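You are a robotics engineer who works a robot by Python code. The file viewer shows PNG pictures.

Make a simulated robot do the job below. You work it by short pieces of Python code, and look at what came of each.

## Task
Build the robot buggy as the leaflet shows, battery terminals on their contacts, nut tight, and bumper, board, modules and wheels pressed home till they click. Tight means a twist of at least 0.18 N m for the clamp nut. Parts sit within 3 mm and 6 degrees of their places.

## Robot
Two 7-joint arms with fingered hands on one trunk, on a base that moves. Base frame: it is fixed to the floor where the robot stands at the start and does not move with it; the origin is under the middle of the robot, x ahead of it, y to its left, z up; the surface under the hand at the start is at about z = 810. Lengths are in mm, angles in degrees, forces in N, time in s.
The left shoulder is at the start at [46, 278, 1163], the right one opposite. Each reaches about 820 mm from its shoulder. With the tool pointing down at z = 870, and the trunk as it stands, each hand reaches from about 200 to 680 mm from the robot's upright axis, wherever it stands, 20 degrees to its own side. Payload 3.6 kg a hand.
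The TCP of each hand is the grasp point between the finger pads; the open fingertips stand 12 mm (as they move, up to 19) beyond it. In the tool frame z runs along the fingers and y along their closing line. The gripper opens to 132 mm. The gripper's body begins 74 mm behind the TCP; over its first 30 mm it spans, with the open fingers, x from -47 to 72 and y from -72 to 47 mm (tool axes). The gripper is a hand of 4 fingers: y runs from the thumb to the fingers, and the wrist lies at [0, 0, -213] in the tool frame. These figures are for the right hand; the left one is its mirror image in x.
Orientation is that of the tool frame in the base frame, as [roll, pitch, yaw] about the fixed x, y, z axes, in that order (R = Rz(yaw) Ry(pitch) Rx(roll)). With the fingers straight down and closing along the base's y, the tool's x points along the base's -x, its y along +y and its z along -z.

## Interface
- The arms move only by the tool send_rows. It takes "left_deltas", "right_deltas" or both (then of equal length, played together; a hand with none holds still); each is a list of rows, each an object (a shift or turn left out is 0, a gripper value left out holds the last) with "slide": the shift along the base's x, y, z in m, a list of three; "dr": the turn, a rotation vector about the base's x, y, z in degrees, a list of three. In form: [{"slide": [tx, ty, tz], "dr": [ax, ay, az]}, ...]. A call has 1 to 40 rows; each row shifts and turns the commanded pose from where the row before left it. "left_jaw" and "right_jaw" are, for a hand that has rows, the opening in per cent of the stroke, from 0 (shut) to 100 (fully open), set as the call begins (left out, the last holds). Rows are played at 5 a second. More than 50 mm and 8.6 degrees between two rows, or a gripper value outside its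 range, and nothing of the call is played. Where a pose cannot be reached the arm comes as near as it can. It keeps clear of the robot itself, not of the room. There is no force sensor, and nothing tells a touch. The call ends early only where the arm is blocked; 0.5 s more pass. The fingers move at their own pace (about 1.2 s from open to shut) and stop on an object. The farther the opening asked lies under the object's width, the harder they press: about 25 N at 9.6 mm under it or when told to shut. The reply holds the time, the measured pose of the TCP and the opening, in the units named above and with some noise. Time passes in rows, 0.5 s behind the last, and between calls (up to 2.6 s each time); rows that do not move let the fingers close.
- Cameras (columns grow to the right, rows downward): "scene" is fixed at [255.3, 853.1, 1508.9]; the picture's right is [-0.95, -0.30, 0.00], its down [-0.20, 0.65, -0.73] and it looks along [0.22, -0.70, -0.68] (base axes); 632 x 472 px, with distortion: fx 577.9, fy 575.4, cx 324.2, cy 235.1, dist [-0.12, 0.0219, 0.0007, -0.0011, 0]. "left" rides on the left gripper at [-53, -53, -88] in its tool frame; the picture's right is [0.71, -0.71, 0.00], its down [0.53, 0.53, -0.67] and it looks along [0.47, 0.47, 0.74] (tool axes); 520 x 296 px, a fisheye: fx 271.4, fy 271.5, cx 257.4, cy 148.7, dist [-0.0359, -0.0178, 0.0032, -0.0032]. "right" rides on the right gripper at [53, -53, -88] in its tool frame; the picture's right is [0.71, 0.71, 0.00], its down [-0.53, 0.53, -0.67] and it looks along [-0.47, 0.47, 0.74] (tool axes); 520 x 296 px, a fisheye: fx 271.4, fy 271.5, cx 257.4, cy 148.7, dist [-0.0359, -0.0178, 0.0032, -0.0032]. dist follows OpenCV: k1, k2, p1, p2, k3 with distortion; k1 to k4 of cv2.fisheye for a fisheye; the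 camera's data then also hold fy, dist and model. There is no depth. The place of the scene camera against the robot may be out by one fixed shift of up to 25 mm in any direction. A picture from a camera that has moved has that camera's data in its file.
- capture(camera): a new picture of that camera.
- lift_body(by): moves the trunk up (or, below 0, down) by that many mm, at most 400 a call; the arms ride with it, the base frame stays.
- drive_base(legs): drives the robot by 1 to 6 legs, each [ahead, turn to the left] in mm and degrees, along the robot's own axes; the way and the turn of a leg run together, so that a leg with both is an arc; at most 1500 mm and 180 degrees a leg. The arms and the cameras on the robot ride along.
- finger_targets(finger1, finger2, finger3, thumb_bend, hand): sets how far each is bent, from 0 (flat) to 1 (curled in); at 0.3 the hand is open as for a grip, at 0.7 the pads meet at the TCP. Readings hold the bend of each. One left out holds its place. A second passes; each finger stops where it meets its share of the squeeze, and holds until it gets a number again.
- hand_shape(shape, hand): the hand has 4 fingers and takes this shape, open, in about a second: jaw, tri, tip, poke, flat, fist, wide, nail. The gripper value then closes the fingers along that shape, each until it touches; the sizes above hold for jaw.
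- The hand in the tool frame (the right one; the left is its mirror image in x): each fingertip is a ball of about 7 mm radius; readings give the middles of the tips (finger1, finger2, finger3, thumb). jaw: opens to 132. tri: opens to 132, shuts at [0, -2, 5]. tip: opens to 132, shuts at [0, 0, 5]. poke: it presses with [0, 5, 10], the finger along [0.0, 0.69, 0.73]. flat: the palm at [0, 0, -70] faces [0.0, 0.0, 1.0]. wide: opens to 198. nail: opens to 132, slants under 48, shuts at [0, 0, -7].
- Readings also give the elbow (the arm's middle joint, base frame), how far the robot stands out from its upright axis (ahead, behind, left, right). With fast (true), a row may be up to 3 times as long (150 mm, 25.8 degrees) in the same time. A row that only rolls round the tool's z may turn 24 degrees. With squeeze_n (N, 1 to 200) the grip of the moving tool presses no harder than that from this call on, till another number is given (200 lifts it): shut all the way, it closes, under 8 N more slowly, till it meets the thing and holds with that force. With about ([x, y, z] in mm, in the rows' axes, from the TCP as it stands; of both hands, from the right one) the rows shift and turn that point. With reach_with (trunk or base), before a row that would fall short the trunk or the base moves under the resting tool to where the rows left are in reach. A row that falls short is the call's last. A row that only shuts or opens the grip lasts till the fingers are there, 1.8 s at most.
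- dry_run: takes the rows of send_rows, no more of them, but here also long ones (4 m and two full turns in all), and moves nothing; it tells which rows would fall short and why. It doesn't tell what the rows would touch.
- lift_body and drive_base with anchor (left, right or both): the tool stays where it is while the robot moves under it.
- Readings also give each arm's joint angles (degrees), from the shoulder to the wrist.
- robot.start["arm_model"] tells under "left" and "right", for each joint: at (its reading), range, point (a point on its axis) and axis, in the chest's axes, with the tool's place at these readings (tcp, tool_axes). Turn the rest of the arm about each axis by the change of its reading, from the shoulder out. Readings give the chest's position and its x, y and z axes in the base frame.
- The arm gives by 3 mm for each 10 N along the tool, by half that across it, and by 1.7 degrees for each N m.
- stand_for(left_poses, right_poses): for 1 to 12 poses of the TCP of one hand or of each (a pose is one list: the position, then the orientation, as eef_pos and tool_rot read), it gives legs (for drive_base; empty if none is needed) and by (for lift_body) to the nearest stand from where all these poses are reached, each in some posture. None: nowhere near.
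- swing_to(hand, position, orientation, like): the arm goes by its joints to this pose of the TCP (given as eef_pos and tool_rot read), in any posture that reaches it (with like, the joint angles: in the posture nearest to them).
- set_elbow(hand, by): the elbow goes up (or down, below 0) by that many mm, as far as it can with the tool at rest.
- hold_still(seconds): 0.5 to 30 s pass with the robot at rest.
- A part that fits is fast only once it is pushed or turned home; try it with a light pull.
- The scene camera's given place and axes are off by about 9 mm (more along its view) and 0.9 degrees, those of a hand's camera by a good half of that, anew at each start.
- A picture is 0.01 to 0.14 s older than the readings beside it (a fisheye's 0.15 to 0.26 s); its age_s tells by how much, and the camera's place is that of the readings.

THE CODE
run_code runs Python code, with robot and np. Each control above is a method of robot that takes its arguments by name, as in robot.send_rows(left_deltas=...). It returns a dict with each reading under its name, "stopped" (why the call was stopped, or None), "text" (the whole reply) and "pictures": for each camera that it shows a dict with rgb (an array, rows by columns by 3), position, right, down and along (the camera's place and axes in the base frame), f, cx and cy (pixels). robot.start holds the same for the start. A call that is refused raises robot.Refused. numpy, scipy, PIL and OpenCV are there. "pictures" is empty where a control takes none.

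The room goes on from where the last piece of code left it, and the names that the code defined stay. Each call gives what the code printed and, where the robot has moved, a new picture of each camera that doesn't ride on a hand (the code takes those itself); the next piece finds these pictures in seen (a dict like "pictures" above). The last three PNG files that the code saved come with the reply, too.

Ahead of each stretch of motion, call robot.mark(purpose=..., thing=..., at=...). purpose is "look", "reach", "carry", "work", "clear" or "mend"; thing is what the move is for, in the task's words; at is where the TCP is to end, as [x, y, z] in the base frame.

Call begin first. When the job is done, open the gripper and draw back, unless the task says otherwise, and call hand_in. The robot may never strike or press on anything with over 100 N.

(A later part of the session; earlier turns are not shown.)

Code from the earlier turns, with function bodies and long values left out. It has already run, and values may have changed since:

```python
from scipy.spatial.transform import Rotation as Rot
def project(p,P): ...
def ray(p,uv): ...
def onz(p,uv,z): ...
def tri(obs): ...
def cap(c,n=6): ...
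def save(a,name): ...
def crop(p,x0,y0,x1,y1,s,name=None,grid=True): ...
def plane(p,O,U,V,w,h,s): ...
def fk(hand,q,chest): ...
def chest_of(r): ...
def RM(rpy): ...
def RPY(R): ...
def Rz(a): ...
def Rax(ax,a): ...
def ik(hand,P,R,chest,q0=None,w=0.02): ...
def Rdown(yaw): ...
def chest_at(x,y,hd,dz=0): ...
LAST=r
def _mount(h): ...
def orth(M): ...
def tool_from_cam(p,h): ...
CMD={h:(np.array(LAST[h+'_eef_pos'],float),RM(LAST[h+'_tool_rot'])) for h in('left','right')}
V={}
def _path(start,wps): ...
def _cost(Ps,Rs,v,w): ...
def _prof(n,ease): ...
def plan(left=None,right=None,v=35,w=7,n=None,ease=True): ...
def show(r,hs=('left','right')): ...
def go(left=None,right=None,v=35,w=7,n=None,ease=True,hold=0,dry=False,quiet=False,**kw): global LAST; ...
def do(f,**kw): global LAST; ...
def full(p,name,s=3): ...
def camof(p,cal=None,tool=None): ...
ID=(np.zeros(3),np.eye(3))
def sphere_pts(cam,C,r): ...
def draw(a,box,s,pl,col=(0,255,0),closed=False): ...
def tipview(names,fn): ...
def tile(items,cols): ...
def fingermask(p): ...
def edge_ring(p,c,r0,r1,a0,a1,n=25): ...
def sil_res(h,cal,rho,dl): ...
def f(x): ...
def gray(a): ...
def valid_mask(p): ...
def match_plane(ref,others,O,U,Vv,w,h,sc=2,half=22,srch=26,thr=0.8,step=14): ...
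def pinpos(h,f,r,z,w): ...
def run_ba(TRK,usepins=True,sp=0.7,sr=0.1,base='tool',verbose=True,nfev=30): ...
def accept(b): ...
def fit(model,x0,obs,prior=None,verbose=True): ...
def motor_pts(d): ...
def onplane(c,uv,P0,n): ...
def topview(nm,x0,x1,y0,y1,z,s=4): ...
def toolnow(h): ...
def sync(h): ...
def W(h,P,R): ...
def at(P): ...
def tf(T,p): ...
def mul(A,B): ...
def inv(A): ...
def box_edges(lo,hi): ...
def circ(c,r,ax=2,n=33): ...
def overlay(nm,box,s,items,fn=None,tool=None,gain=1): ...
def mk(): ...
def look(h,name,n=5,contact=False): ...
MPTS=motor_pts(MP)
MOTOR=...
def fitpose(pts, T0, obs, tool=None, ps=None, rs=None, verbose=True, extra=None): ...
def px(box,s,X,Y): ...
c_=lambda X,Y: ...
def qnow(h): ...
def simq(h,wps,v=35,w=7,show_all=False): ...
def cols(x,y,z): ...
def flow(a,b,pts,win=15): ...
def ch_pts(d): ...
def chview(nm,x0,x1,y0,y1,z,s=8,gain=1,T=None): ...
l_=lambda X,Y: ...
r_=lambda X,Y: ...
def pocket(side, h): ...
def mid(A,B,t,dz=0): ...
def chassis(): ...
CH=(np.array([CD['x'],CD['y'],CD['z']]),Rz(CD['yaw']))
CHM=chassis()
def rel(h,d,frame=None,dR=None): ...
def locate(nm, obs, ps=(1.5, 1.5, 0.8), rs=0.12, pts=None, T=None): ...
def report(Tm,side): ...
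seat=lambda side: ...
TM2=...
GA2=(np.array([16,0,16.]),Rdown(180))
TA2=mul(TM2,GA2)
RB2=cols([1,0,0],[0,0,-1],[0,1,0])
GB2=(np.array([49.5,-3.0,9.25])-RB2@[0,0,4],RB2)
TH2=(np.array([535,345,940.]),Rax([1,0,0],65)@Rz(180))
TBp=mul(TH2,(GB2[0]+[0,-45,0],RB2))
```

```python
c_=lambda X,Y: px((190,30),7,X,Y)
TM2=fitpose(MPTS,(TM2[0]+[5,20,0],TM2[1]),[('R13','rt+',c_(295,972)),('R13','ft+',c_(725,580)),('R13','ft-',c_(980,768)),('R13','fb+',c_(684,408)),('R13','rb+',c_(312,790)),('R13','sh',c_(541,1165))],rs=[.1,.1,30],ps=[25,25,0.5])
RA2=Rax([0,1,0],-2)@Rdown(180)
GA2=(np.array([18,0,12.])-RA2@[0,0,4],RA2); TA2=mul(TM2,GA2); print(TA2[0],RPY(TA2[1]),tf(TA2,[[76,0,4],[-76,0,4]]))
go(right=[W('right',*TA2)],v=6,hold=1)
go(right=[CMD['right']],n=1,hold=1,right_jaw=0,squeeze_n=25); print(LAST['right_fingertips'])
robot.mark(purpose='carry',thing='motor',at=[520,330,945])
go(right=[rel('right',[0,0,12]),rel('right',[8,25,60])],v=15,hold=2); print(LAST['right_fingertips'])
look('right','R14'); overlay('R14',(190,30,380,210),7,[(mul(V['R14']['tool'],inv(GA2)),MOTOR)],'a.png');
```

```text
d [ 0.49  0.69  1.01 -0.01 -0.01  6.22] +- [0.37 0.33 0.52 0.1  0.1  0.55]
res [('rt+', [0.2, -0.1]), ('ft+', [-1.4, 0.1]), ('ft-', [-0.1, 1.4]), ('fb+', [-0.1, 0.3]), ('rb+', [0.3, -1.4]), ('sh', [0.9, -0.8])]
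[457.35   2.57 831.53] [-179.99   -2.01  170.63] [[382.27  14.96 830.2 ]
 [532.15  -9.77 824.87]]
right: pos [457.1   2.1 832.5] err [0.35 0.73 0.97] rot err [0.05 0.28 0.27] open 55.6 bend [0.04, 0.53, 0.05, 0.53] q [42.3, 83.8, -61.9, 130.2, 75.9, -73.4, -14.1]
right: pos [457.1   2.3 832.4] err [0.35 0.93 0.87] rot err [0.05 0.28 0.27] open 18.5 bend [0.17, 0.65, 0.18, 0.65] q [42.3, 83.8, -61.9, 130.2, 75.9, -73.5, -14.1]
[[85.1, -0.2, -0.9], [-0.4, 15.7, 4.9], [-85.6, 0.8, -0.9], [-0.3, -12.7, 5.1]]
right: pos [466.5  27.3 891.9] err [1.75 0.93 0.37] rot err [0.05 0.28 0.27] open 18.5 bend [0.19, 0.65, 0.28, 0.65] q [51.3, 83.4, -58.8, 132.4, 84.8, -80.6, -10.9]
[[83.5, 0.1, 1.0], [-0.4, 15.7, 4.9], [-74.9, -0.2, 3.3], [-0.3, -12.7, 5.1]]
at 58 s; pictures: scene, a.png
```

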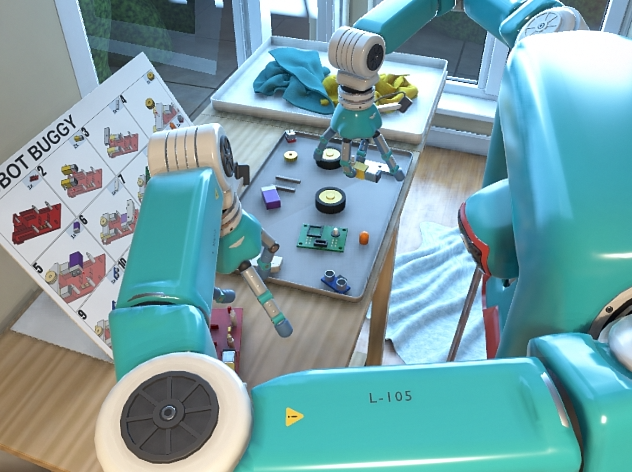

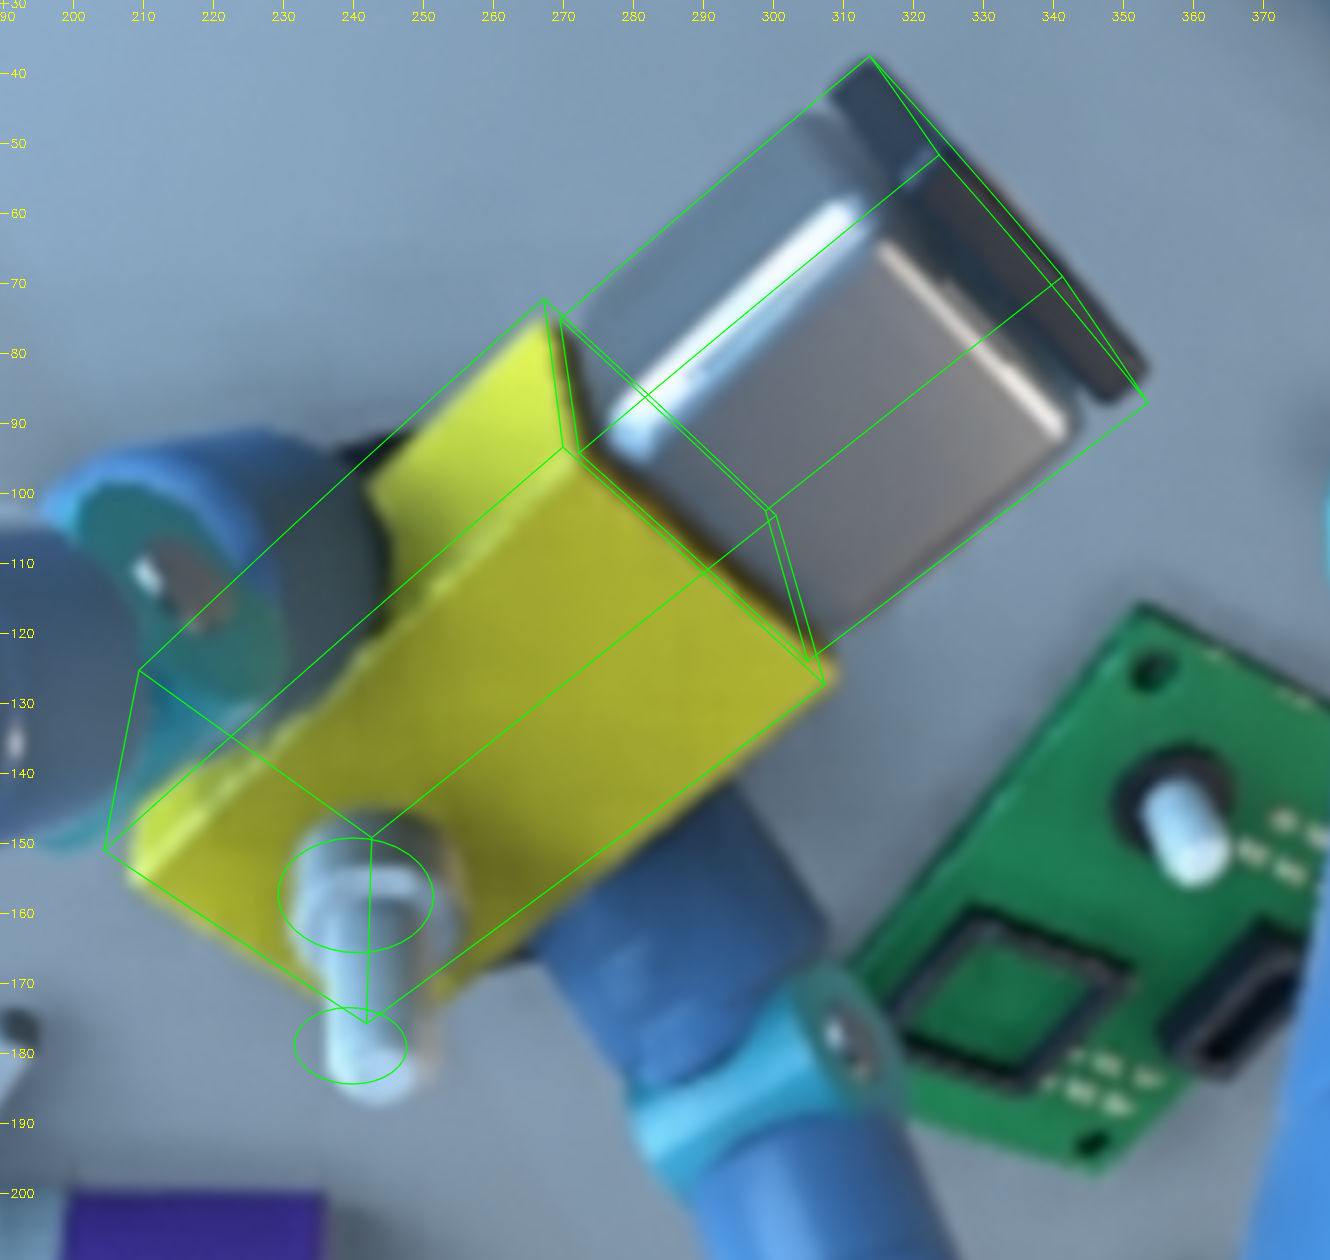

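```python
c_=lambda X,Y: px((190,30),7,X,Y)
oR=[('R14','rt+',c_(127,882)),('R14','ft+',c_(574,462)),('R14','ft-',c_(844,677)),('R14','fb+',c_(545,313)),('R14','sh',c_(378,1072)),('R14','et-',c_(1154,372),1.5)]
HM=fitpose(MPTS,inv(GA2),oR,tool=ID,ps=[1.5]*3,rs=[2,5,3])
TA=mul(TH2,inv(HM)); TBp=mul(TH2,(GB2[0]+[0,-40,0],RB2))
wr=[W('right',*mid(CMD['right'],TA,0.5,15)),W('right',*TA)]; wl=[W('left',*TBp)]
simq('right',wr); simq('left',wl)
robot.mark(purpose='carry',thing='motor',at=at(TA[0]))
go(left=wl,right=wr,hold=4,left_jaw=35); print(LAST['right_fingertips'],LAST['left_fingertips'],LAST['left_shape'])
look('right','R15'); look('left','L16'); TM=mul(V['R15']['tool'],HM)
overlay('L16',(0,0,520,296),3,[(TM,MOTOR),(CH,CHM)],'a.png'); overlay('R15',(190,30,380,210),6,[(TM,MOTOR)],'b.png');
```

```text
d [ 0.24  1.72 -1.38  0.64 -1.08 -2.23] +- [0.4  0.52 0.63 0.97 0.92 0.68]
res [('rt+', [-0.0, 0.0]), ('ft+', [-0.5, -0.5]), ('ft-', [-0.1, 1.1]), ('fb+', [-0.2, -0.5]), ('sh', [0.7, -0.4]), ('et-', [0.2, 2.3])]
right end q [ 42.  48. -48. 112.  97. -39. -34.] worst 0.0 min [ 42.  48. -58. 112.  86. -79. -34.] max [ 51.  83. -48. 133.  97. -39. -11.] elbow [ 407. -125. 1007.]
left end q [ 79.  36. -62. 105. -87.  74. -16.] worst 0.0 min [ 79.  34. -67.  97. -87.  74. -55.] max [ 81.  36. -62. 105. -85.  84. -16.] elbow [ 383.  715. 1138.]
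left: pos [486.4 356.6 986.2] err [-0.1  -0.78  0.89] rot err [ 0.2 -0.  -0. ] open 46.6 bend [0.06, 0.56, 0.06, 0.55] q [80.2, 35.7, -62.0, 105.2, -86.2, 75.0, -15.5]
right: pos [518.5 330.1 945.2] err [ 1.55  0.32 -0.05] rot err [0.05 0.08 0.14] open 18.5 bend [0.19, 0.65, 0.28, 0.65] q [43.8, 48.4, -48.5, 112.3, 98.3, -39.0, -34.1]
[[83.5, 0.1, 1.0], [-0.4, 15.7, 4.9], [-74.9, -0.2, 3.3], [-0.3, -12.7, 5.1]] [[-95.9, 0.1, -8.7], [-0.2, 30.2, 5.0], [96.2, 0.0, -8.9], [-0.6, -30.2, 5.1]] tip
at 61 s; pictures: scene, a.png, b.png
```

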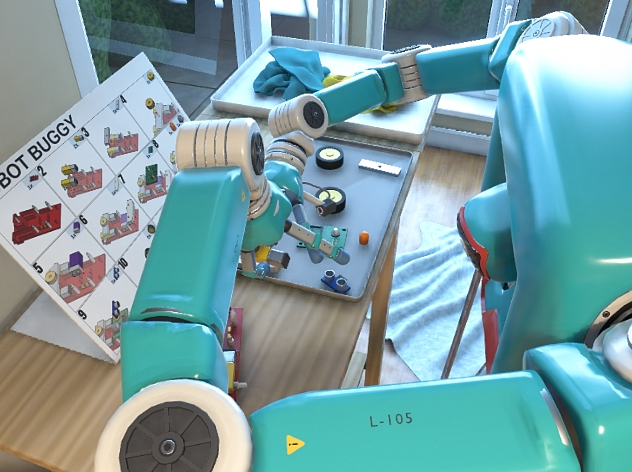

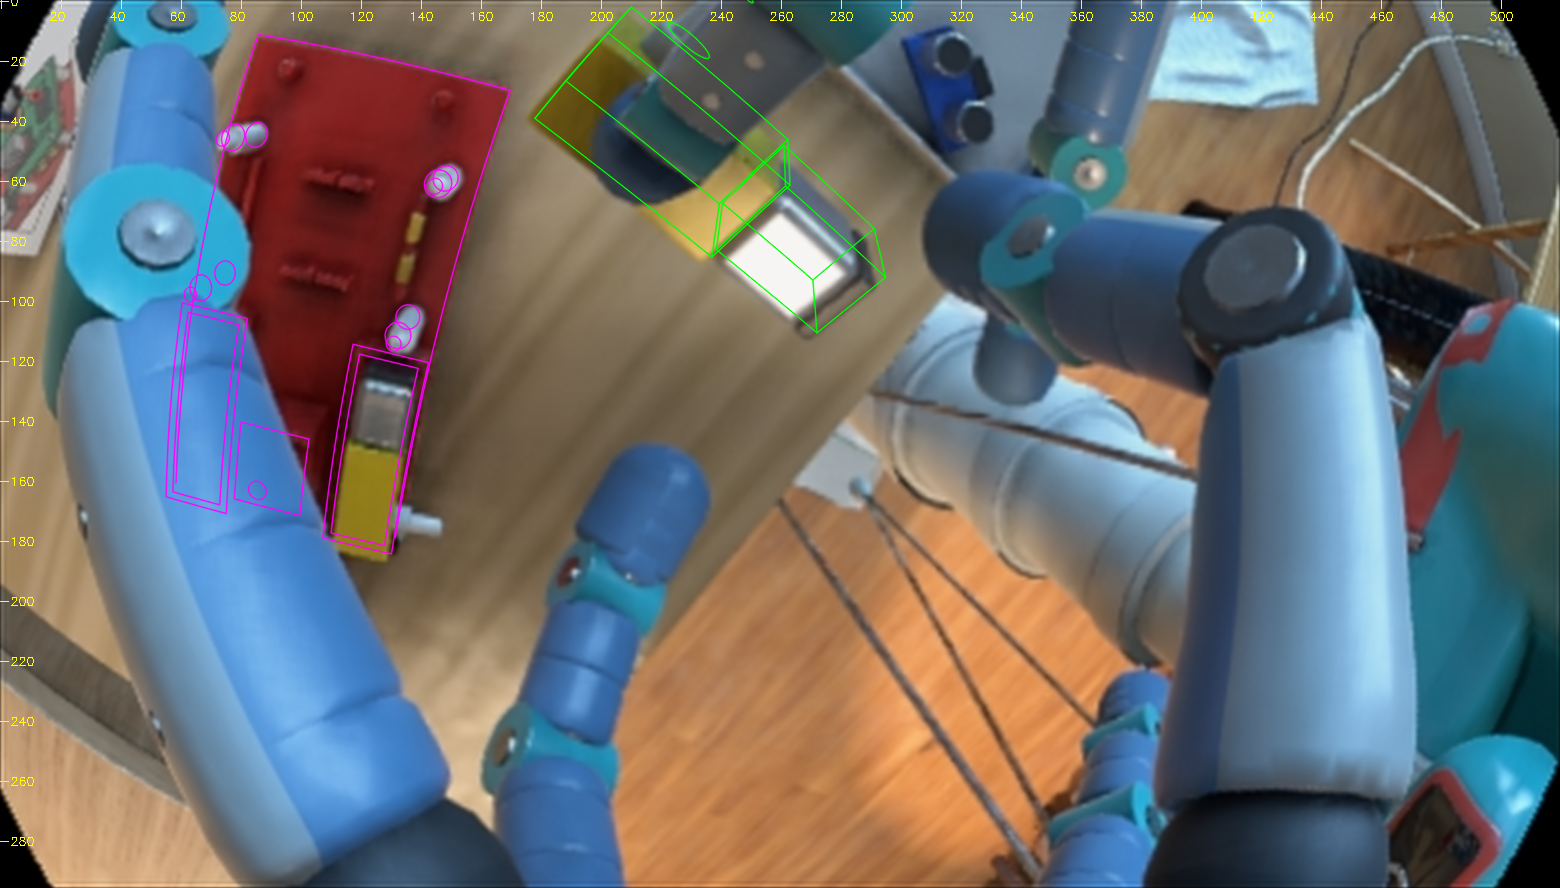

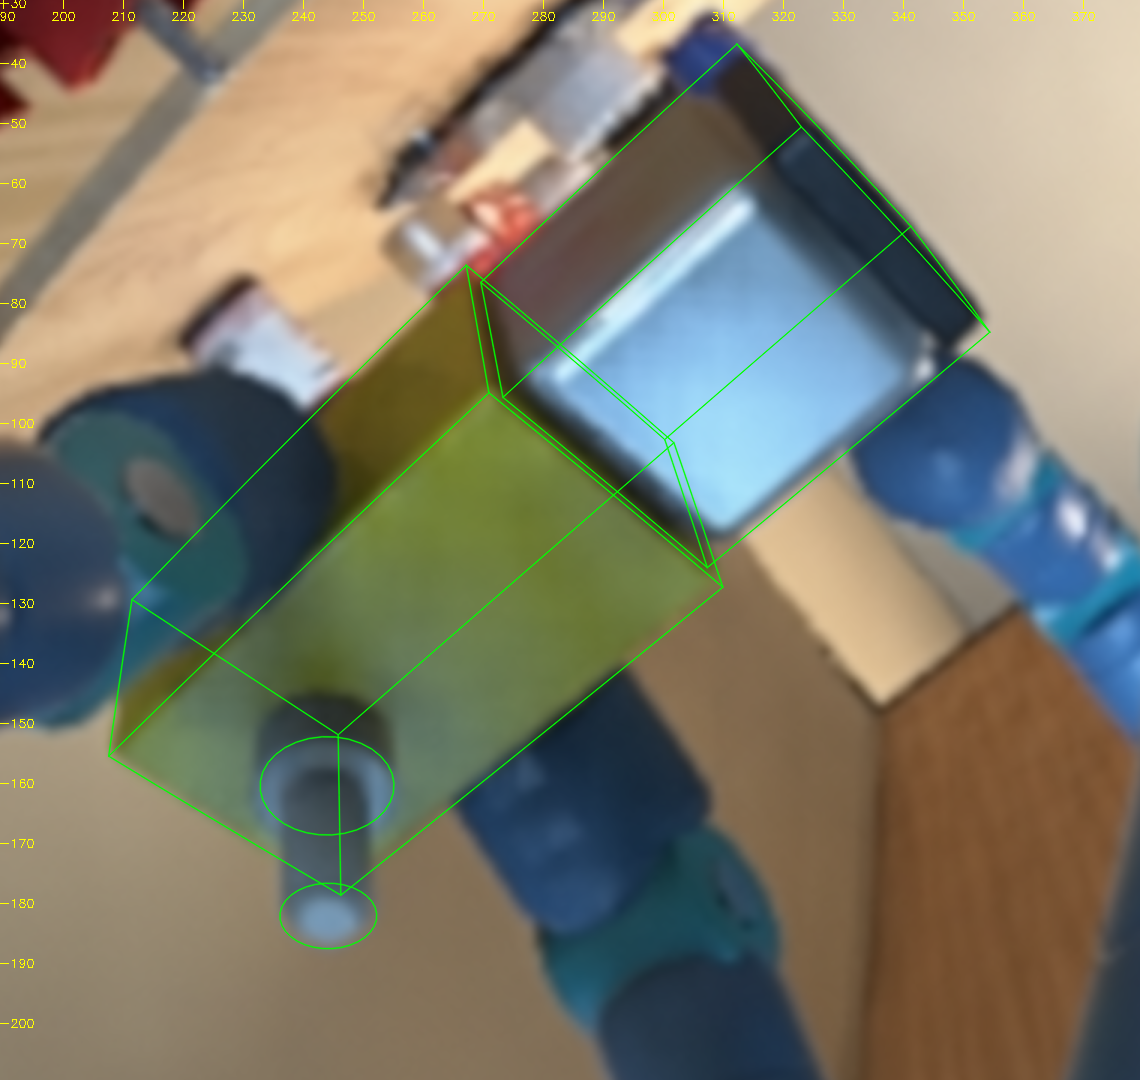

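```python
oL=[('L16','rb-',(175.8,39.5)),('L16','fb-',(235,87.5)),('L16','ft-',(260.3,61.5)),('L16','ft+',(259.5,44.5),1.2)]
MPTS['eb-']=np.array([62.4,-9.5,0.95]); oL+=[('L16','eb-',(268.5,113),1.5),('L16','et-',(293,91),1.5)]
TM=fitpose(MPTS,TM,oL+[('R15',)+o[1:] for o in oR])
overlay('L16',(165,0,310,125),9,[(TM,MOTOR)],'a.png')
GB2=(np.array([49.5,-3.0,9.25])-RB2@[0,0,4],RB2); TB=mul(TM,GB2)
robot.mark(purpose='reach',thing='motor',at=at(TB[0]))
go(left=[W('left',TB[0]+TM[1]@[0,-18,0],TB[1]),W('left',*TB)],v=14,hold=3)
look('left','L17'); look('right','R16')
overlay('L17',(130,10,380,210),6,[(TM,MOTOR)],'b.png'); overlay('R16',(190,0,440,210),6,[(TM,MOTOR)],'c.png'); print(tf(mul(inv(TM),V['L17']['tool']),V['L17']['tips']))
```

```text
d [ 0.52  0.84  0.11  0.14 -0.03 -0.26] +- [0.17 0.32 0.48 0.96 0.51 0.44]
res [('rb-', [0.0, 0.2]), ('fb-', [-0.2, -1.4]), ('ft-', [0.6, 0.7]), ('ft+', [0.9, 2.4]), ('eb-', [1.3, -1.5]), ('et-', [-0.1, 1.9]), ('rt+', [0.3, -0.1]), ('ft+', [-0.6, -0.2]), ('ft-', [-0.6, 1.2]), ('fb+', [-0.3, 0.1]), ('sh', [0.8, -0.9]), ('et-', [-0.9, 2.7])]
left: pos [485.  340.5 950.2] err [-2.16 -0.91  1.4 ] rot err [-0.   -0.02 -0.09] open 46.6 bend [0.06, 0.56, 0.06, 0.55] q [77.8, 32.4, -65.3, 103.8, -90.7, 72.0, -15.0]
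[[-46.52 -15.09   9.44]
 [ 49.18  -1.55 -20.73]
 [145.58 -15.69   9.35]
 [ 48.84  -1.53  39.67]]
at 63 s; pictures: scene, a.png, b.png, c.png
```

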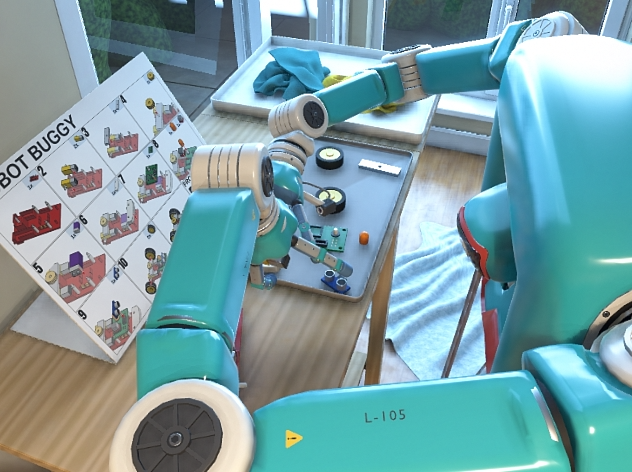

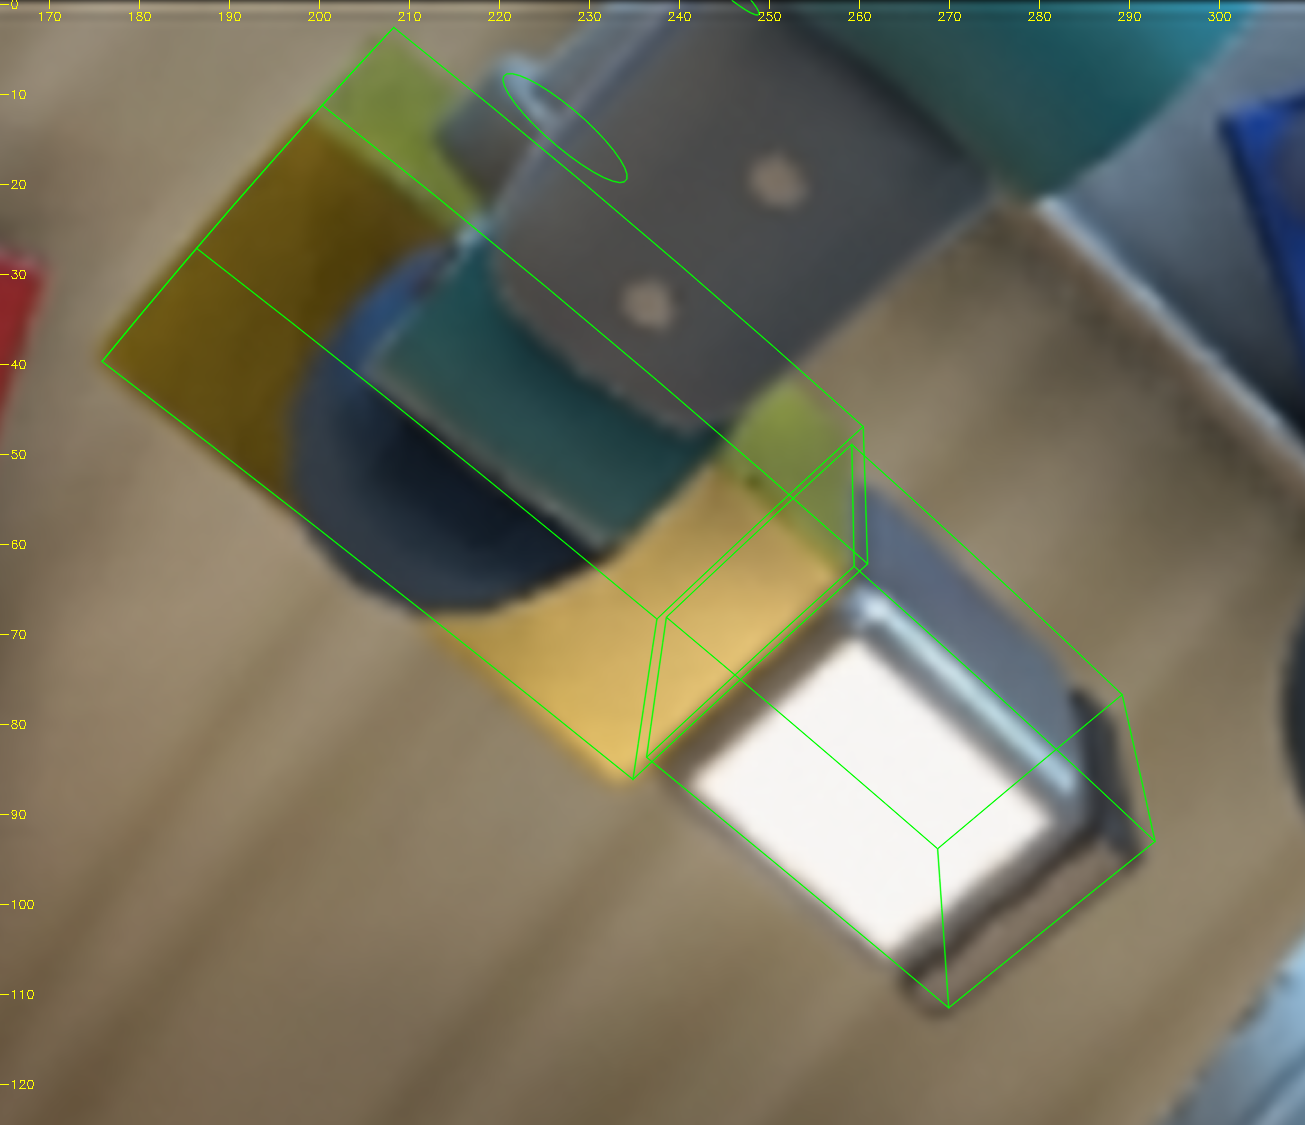

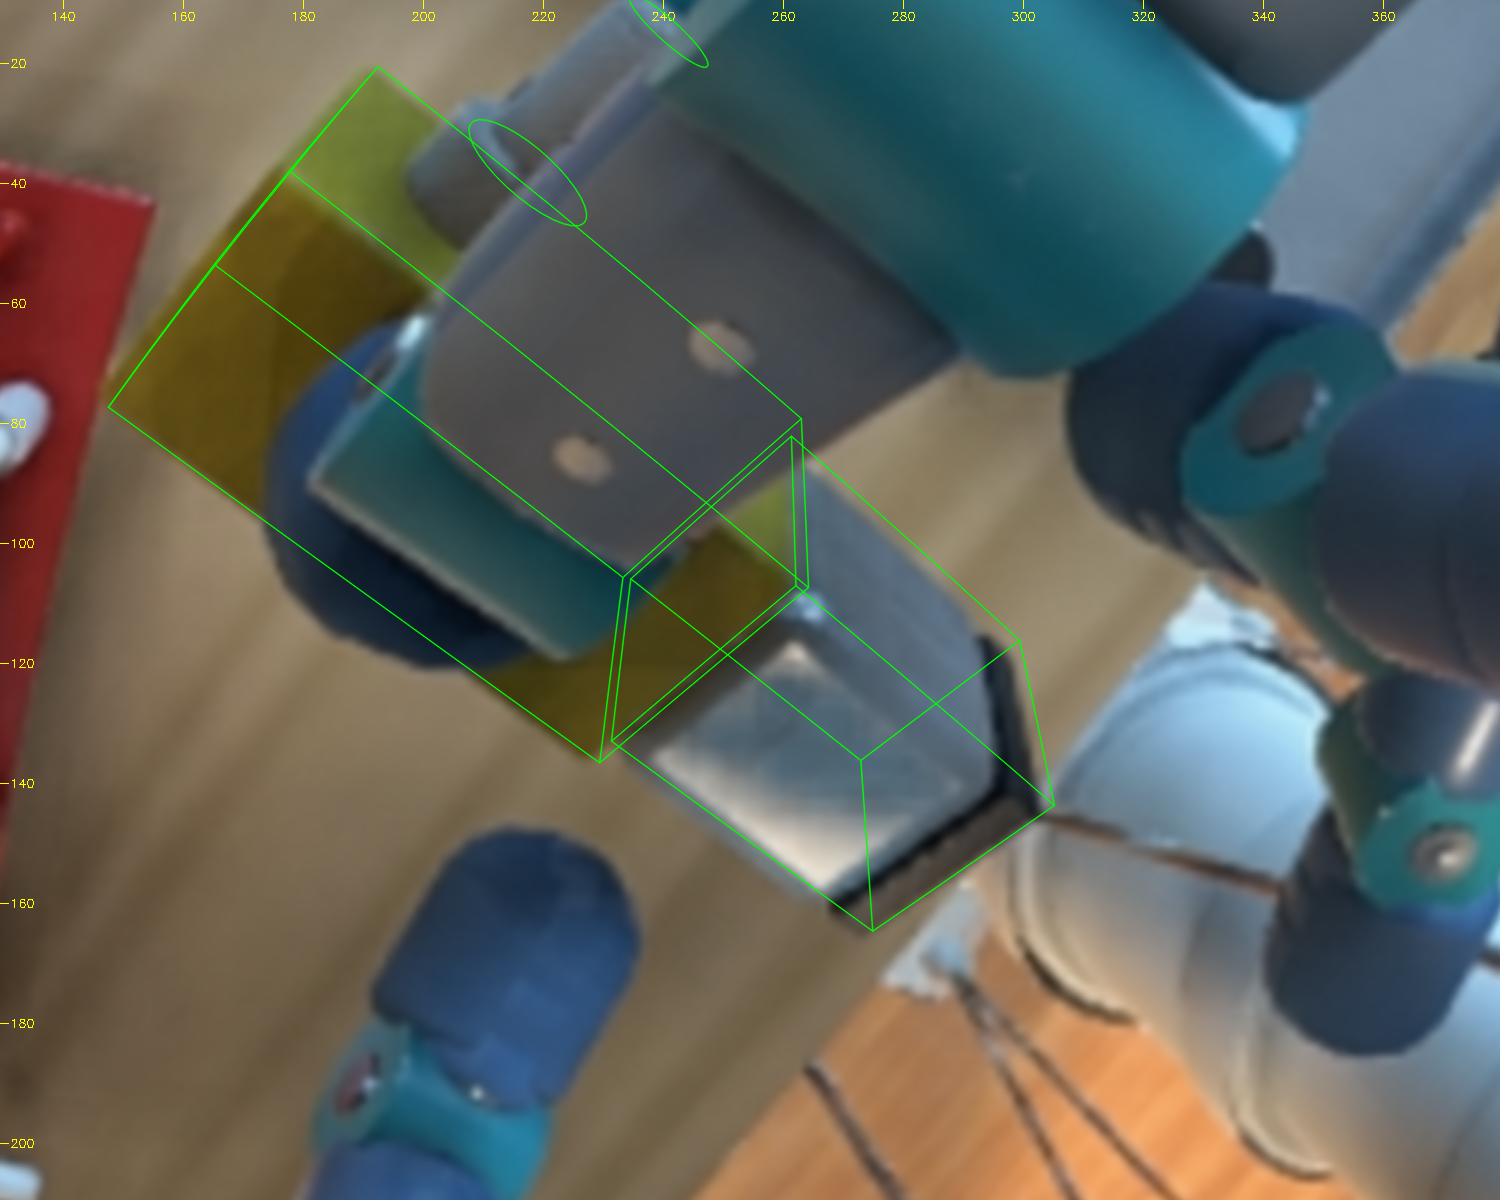

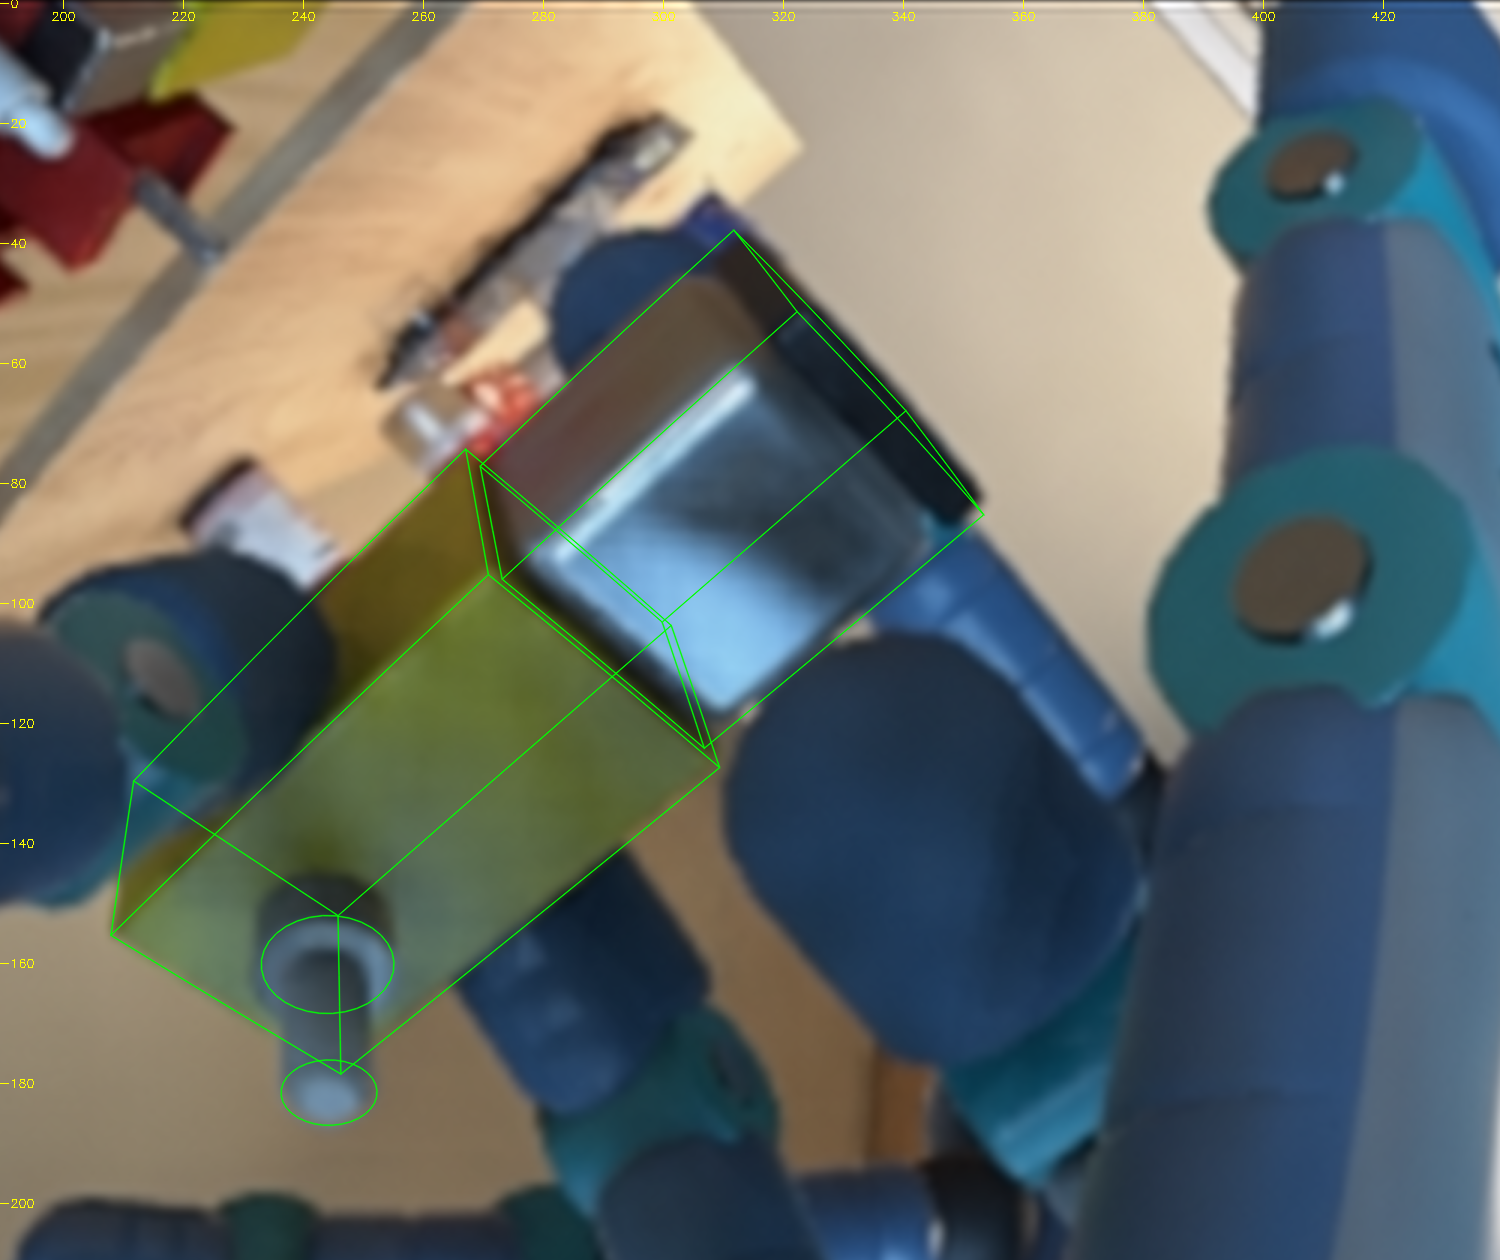

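```python
go(left=[CMD['left']],n=1,hold=2,left_jaw=0,squeeze_n=25); print(LAST['left_fingertips'])
assert 12<LAST['left_opening']<18
robot.mark(purpose='clear',thing='motor',at=at(CMD['right'][0]+TM[1]@[0,0,55]))
go(right=[CMD['right']],n=1,hold=1,right_jaw=27)
go(right=[rel('right',[-2,2,55],TM[1])],v=20,hold=3)
look('left','L18'); look('right','R17'); print(LAST['left_fingertips'],LAST['left_opening'])
save(np.hstack([crop(V['L18'],135,10,315,175,6),np.pad(crop(V['R17'],210,0,330,110,7),((0,990-770),(0,0),(0,0)))]),'a.png')
```

```text
left: pos [485.  340.6 950. ] err [-2.16 -0.81  1.2 ] rot err [ 0.1  -0.02 -0.09] open 12.1 bend [0.18, 0.67, 0.2, 0.66] q [77.8, 32.4, -65.3, 103.8, -90.7, 72.0, -15.0]
[[-83.6, 0.2, -0.6], [-0.1, 11.8, 5.3], [82.4, 0.1, 0.6], [-0.3, -12.8, 5.0]]
right: pos [518.5 330.  945.2] err [ 1.55  0.22 -0.05] rot err [0.05 0.08 0.24] open 35.7 bend [0.09, 0.59, 0.07, 0.59] q [43.8, 48.4, -48.5, 112.3, 98.3, -39.0, -34.1]
right: pos [520.8 277.7 966.3] err [ 1.81 -1.31 -0.2 ] rot err [0.05 0.08 0.24] open 35.7 bend [0.09, 0.59, 0.06, 0.59] q [39.6, 56.2, -42.5, 115.5, 107.4, -42.2, -40.5]
[[-77.4, 0.1, 3.9], [-0.1, 11.8, 5.3], [78.1, 0.2, 2.4], [-0.3, -12.8, 5.0]] 12.1
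at 69 s; pictures: scene, a.png
```

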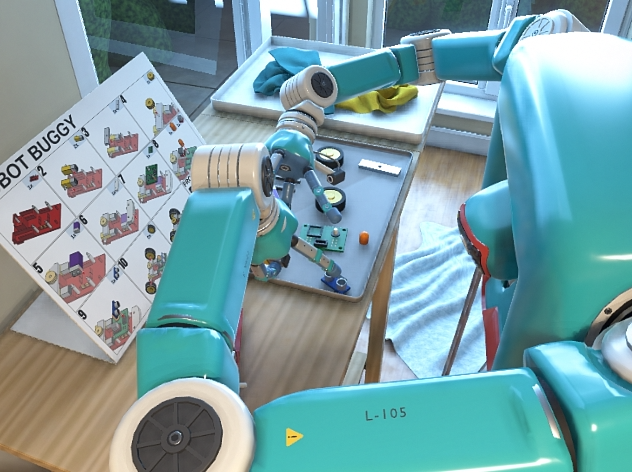

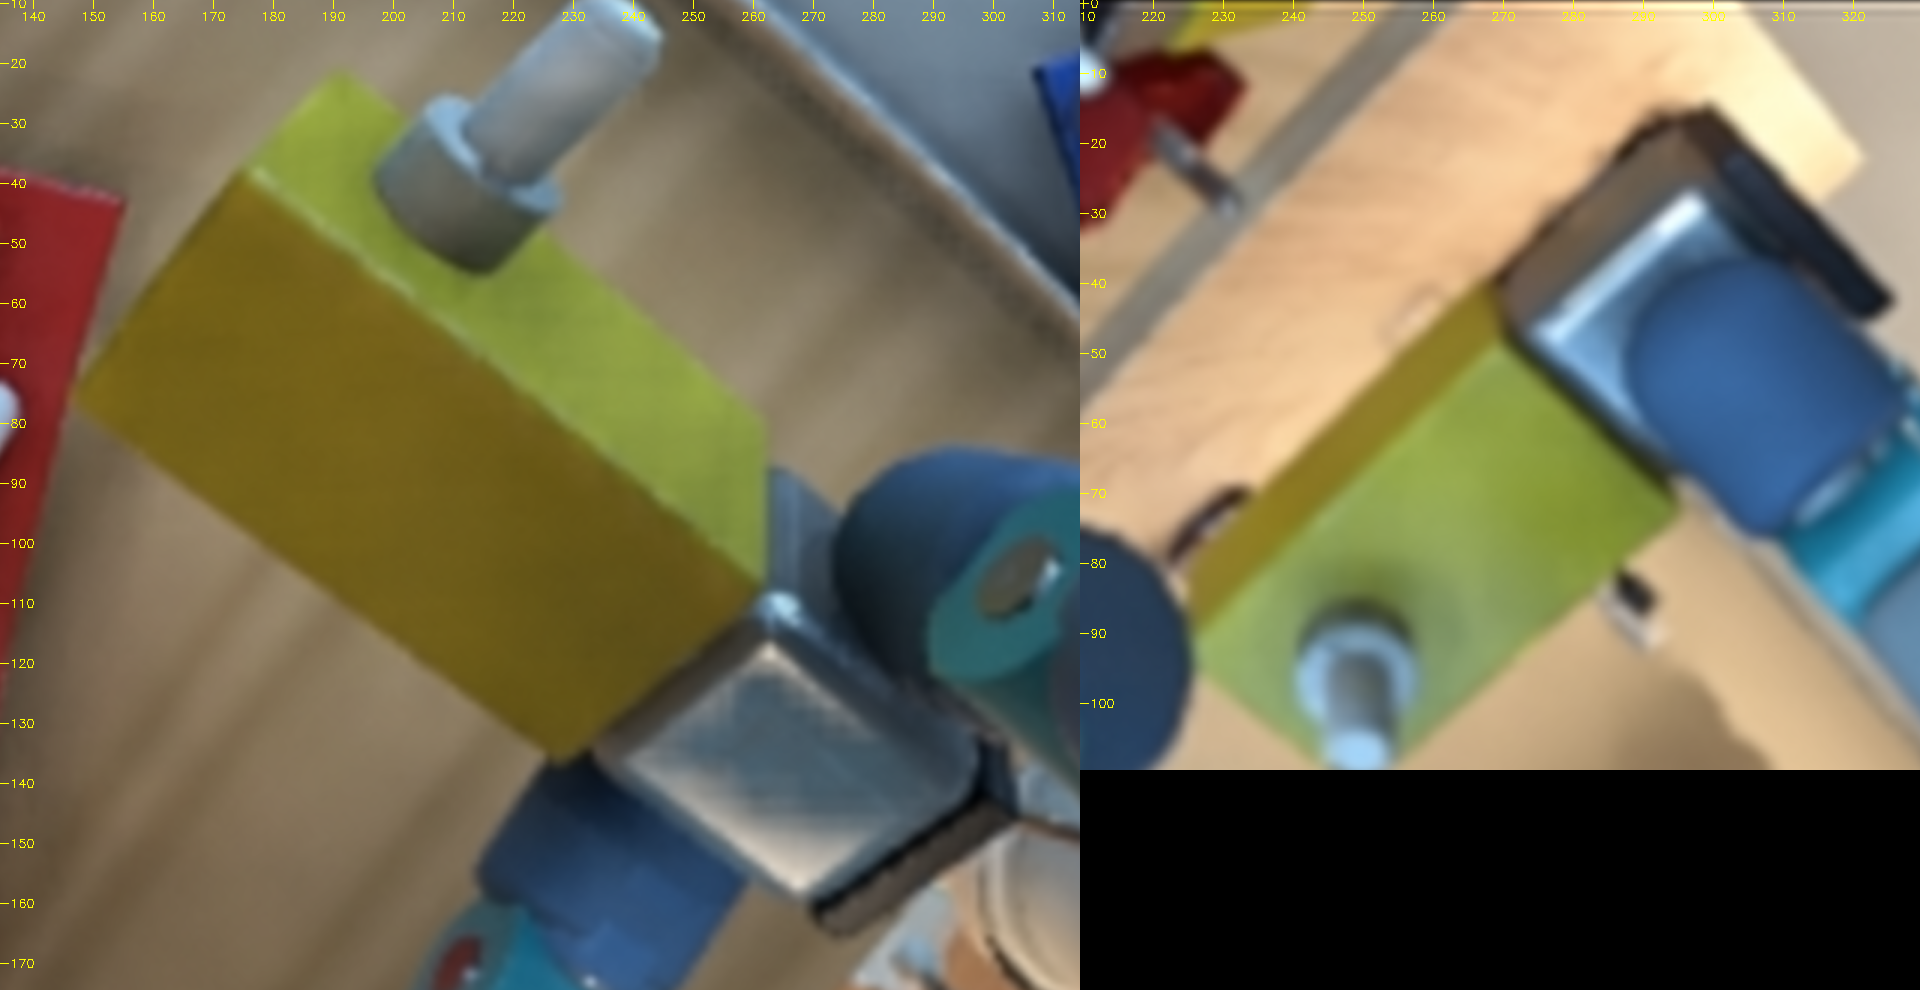

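```python
l_=lambda X,Y: px((135,10),6,X,Y); r_=lambda X,Y: px((210,0),7,X-1080,Y)
oL=[('L18','rb-',l_(68,400)),('L18','rt-',l_(250,165)),('L18','rt+',l_(340,66)),('L18','ft+',l_(769,425)),('L18','ft-',l_(767,585)),('L18','fb-',l_(558,770)),('L18','et-',l_(1022,820),1.5),('L18','eb-',l_(840,942),1.5)]
oR=[('R17','fb+',r_(1492,280)),('R17','ft+',r_(1503,338)),('R17','ft-',r_(1682,508)),('R17','rt+',r_(1188,655),1.2),('R17','sh',r_(1356,750)),('R17','et-',r_(1898,300),1.5)]
TM=fitpose(MPTS,TM,oL+oR); HB=mul(inv(V['L18']['tool']),TM)
HB=fitpose(MPTS,HB,oL,tool=ID,ps=[.7]*3,rs=[0.7,0.7,0.7]); print(tf(inv(HB),V['L18']['tips']),np.degrees(Rot.from_matrix(HB[1]@RB2).as_rotvec()))
def bar_pts(d):
    L,Wd=d['L']/2,d['W']/2
    P={'h':(0,0,0),'a':(L,-Wd,0),'b':(L,Wd,0),'c':(-L,Wd,0),'d':(-L,-Wd,0),'bb':(L,Wd,-d['T']),'cb':(-L,Wd,-d['T'])}
    return {k:np.array([d['x'],d['y'],d['z']])+Rz(d['yaw'])@np.array(v) for k,v in P.items()}
BAR=fit(bar_pts,dict(x=440,y=-85,z=818,yaw=0,L=86,W=20,T=4),[('S1','h',(379.3,166)),('S1','a',(361.7,158)),('S1','b',(357.2,164.7)),('S1','c',(397.7,173.8)),('S1','d',(401,168.3)),('S1','bb',(357.5,167)),('S1','cb',(397.5,175.8)),
 ('R11','h',(167,16.7)),('R11','a',(126.3,63.2)),('R11','b',(155,78)),('R12','h',(127,52.3)),('R12','a',(87.5,112.5)),('R12','b',(124.3,130.3)),('R13','h',(113.5,45.7))])
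TBh=mul(pocket('l',20),inv(HB)); print(TBh[0],RPY(TBh[1]))
do(robot.finger_targets,finger1=0,finger3=0,hand='left')
wl=[W('left',*mid(CMD['left'],(TBh[0]+[0,0,35],TBh[1]),0.6,10)),W('left',TBh[0]+[0,0,30],TBh[1]),W('left',*TBh)]
TBAR=(np.array([BAR['x'],BAR['y'],BAR['z']]),Rz(BAR['yaw']))
Th=(tf(TBAR,[0,0,60]),Rdown(BAR['yaw']))
wr=[W('right',*mid(CMD['right'],Th,0.5,25)),W('right',*Th)]
simq('left',wl); simq('right',wr)
```

```text
d [ 0.5   0.18  0.64  0.56  1.24 -0.66] +- [0.14 0.17 0.42 0.65 0.55 0.26]
res [('rb-', [-0.3, 0.4]), ('rt-', [-0.1, -0.2]), ('rt+', [0.7, 0.1]), ('ft+', [0.0, 0.2]), ('ft-', [0.8, 1.1]), ('fb-', [0.3, 0.1]), ('et-', [0.3, -0.3]), ('eb-', [-0.4, 0.9]), ('fb+', [-2.0, -0.2]), ('ft+', [-1.4, 0.8]), ('ft-', [-0.4, 1.4]), ('rt+', [-2.2, 0.1]), ('sh', [0.1, -0.6]), ('et-', [-1.5, 1.8])]
d [-0.05  0.16  0.31 -0.05 -0.   -0.09] +- [0.15 0.23 0.41 0.5  0.44 0.31]
res [('rb-', [-0.3, 0.2]), ('rt-', [-0.2, -0.4]), ('rt+', [0.4, 0.1]), ('ft+', [-0.3, -0.1]), ('ft-', [0.5, 0.6]), ('fb-', [0.2, -0.3]), ('et-', [-0.1, -0.9]), ('eb-', [-0.6, 0.4])]
[[-27.38  -2.94   9.47]
 [ 49.85   0.32  -2.3 ]
 [128.11  -0.98   9.19]
 [ 49.69  -0.28  22.3 ]] [-0.68  1.28 -0.07]
x=447.16±0.35 y=-79.31±0.29 z=820.65±0.60 yaw=-3.35±0.38 L=81.61±0.66 W=22.40±0.41 T=4.09±1.23
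res [('S1', 'h', [-0.1, 0.6]), ('S1', 'a', [-0.1, 1.0]), ('S1', 'b', [0.7, 0.3]), ('S1', 'c', [-0.3, 0.6]), ('S1', 'd', [-0.4, -0.1]), ('S1', 'bb', [0.3, -0.3]), ('S1', 'cb', [-0.3, 0.3]), ('R11', 'h', [-0.0, 0.0]), ('R11', 'a', [0.3, -0.1]), ('R11', 'b', [0.3, -0.1]), ('R12', 'h', [-0.9, 0.4]), ('R12', 'a', [-0.3, 0.4]), ('R12', 'b', [-0.3, 0.5]), ('R13', 'h', [0.5, -1.9])]
[581.24 468.7  872.18] [-179.32    1.28  -69.22]
left end q [ 78.  29. -74.  78. -99.  86.  76.] worst 0.0 min [ 77.  29. -74.  78. -99.  72. -13.] max [ 81.  35. -66. 104. -92.  89.  76.] elbow [ 393.  681. 1113.]
right end q [ 29. 104. -48. 132.  87. -65. -35.] worst 0.0 min [ 29.  59. -48. 117.  87. -65. -39.] max [ 40. 104. -40. 132. 107. -43. -34.] elbow [ 261. -264. 1219.]
at 70 s; pictures: scene
```

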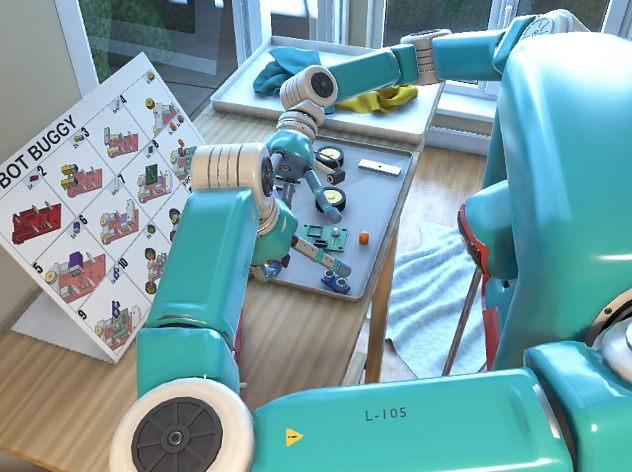

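```python
robot.mark(purpose='carry',thing='motor',at=at(TBh[0]))
go(left=wl,right=wr,hold=4,w=8); print(LAST['left_fingertips'])
look('left','L19',8); look('right','R18')
overlay('L19',(100,0,420,230),5,[(CH,CHM),(mul(V['L19']['tool'],HB),MOTOR),(seat('r'),MOTOR)],'a.png',gain=-0.6); overlay('L19',(100,0,420,230),5,[],'b.png',gain=-0.6); full(V['R18'],'c.png')
```

```text
left: pos [582.  469.4 871.4] err [-0.24 -0.2   0.42] rot err [-0.08  0.27  0.03] open 81.5 bend [0.08, 0.67, 0.01, 0.66] q [78.6, 29.0, -73.7, 78.3, -98.7, 86.0, 76.0]
right: pos [446.5 -81.2 881.9] err [-0.06 -0.69  1.25] rot err [-0.1   0.01  0.15] open 35.7 bend [0.09, 0.59, 0.06, 0.59] q [26.1, 104.2, -44.7, 132.0, 87.2, -65.2, -36.0]
[[-94.3, 0.2, -8.8], [-0.1, 11.8, 5.3], [97.8, -0.1, -9.6], [-0.3, -12.8, 5.0]]
at 74 s; pictures: scene, a.png, b.png, c.png
```

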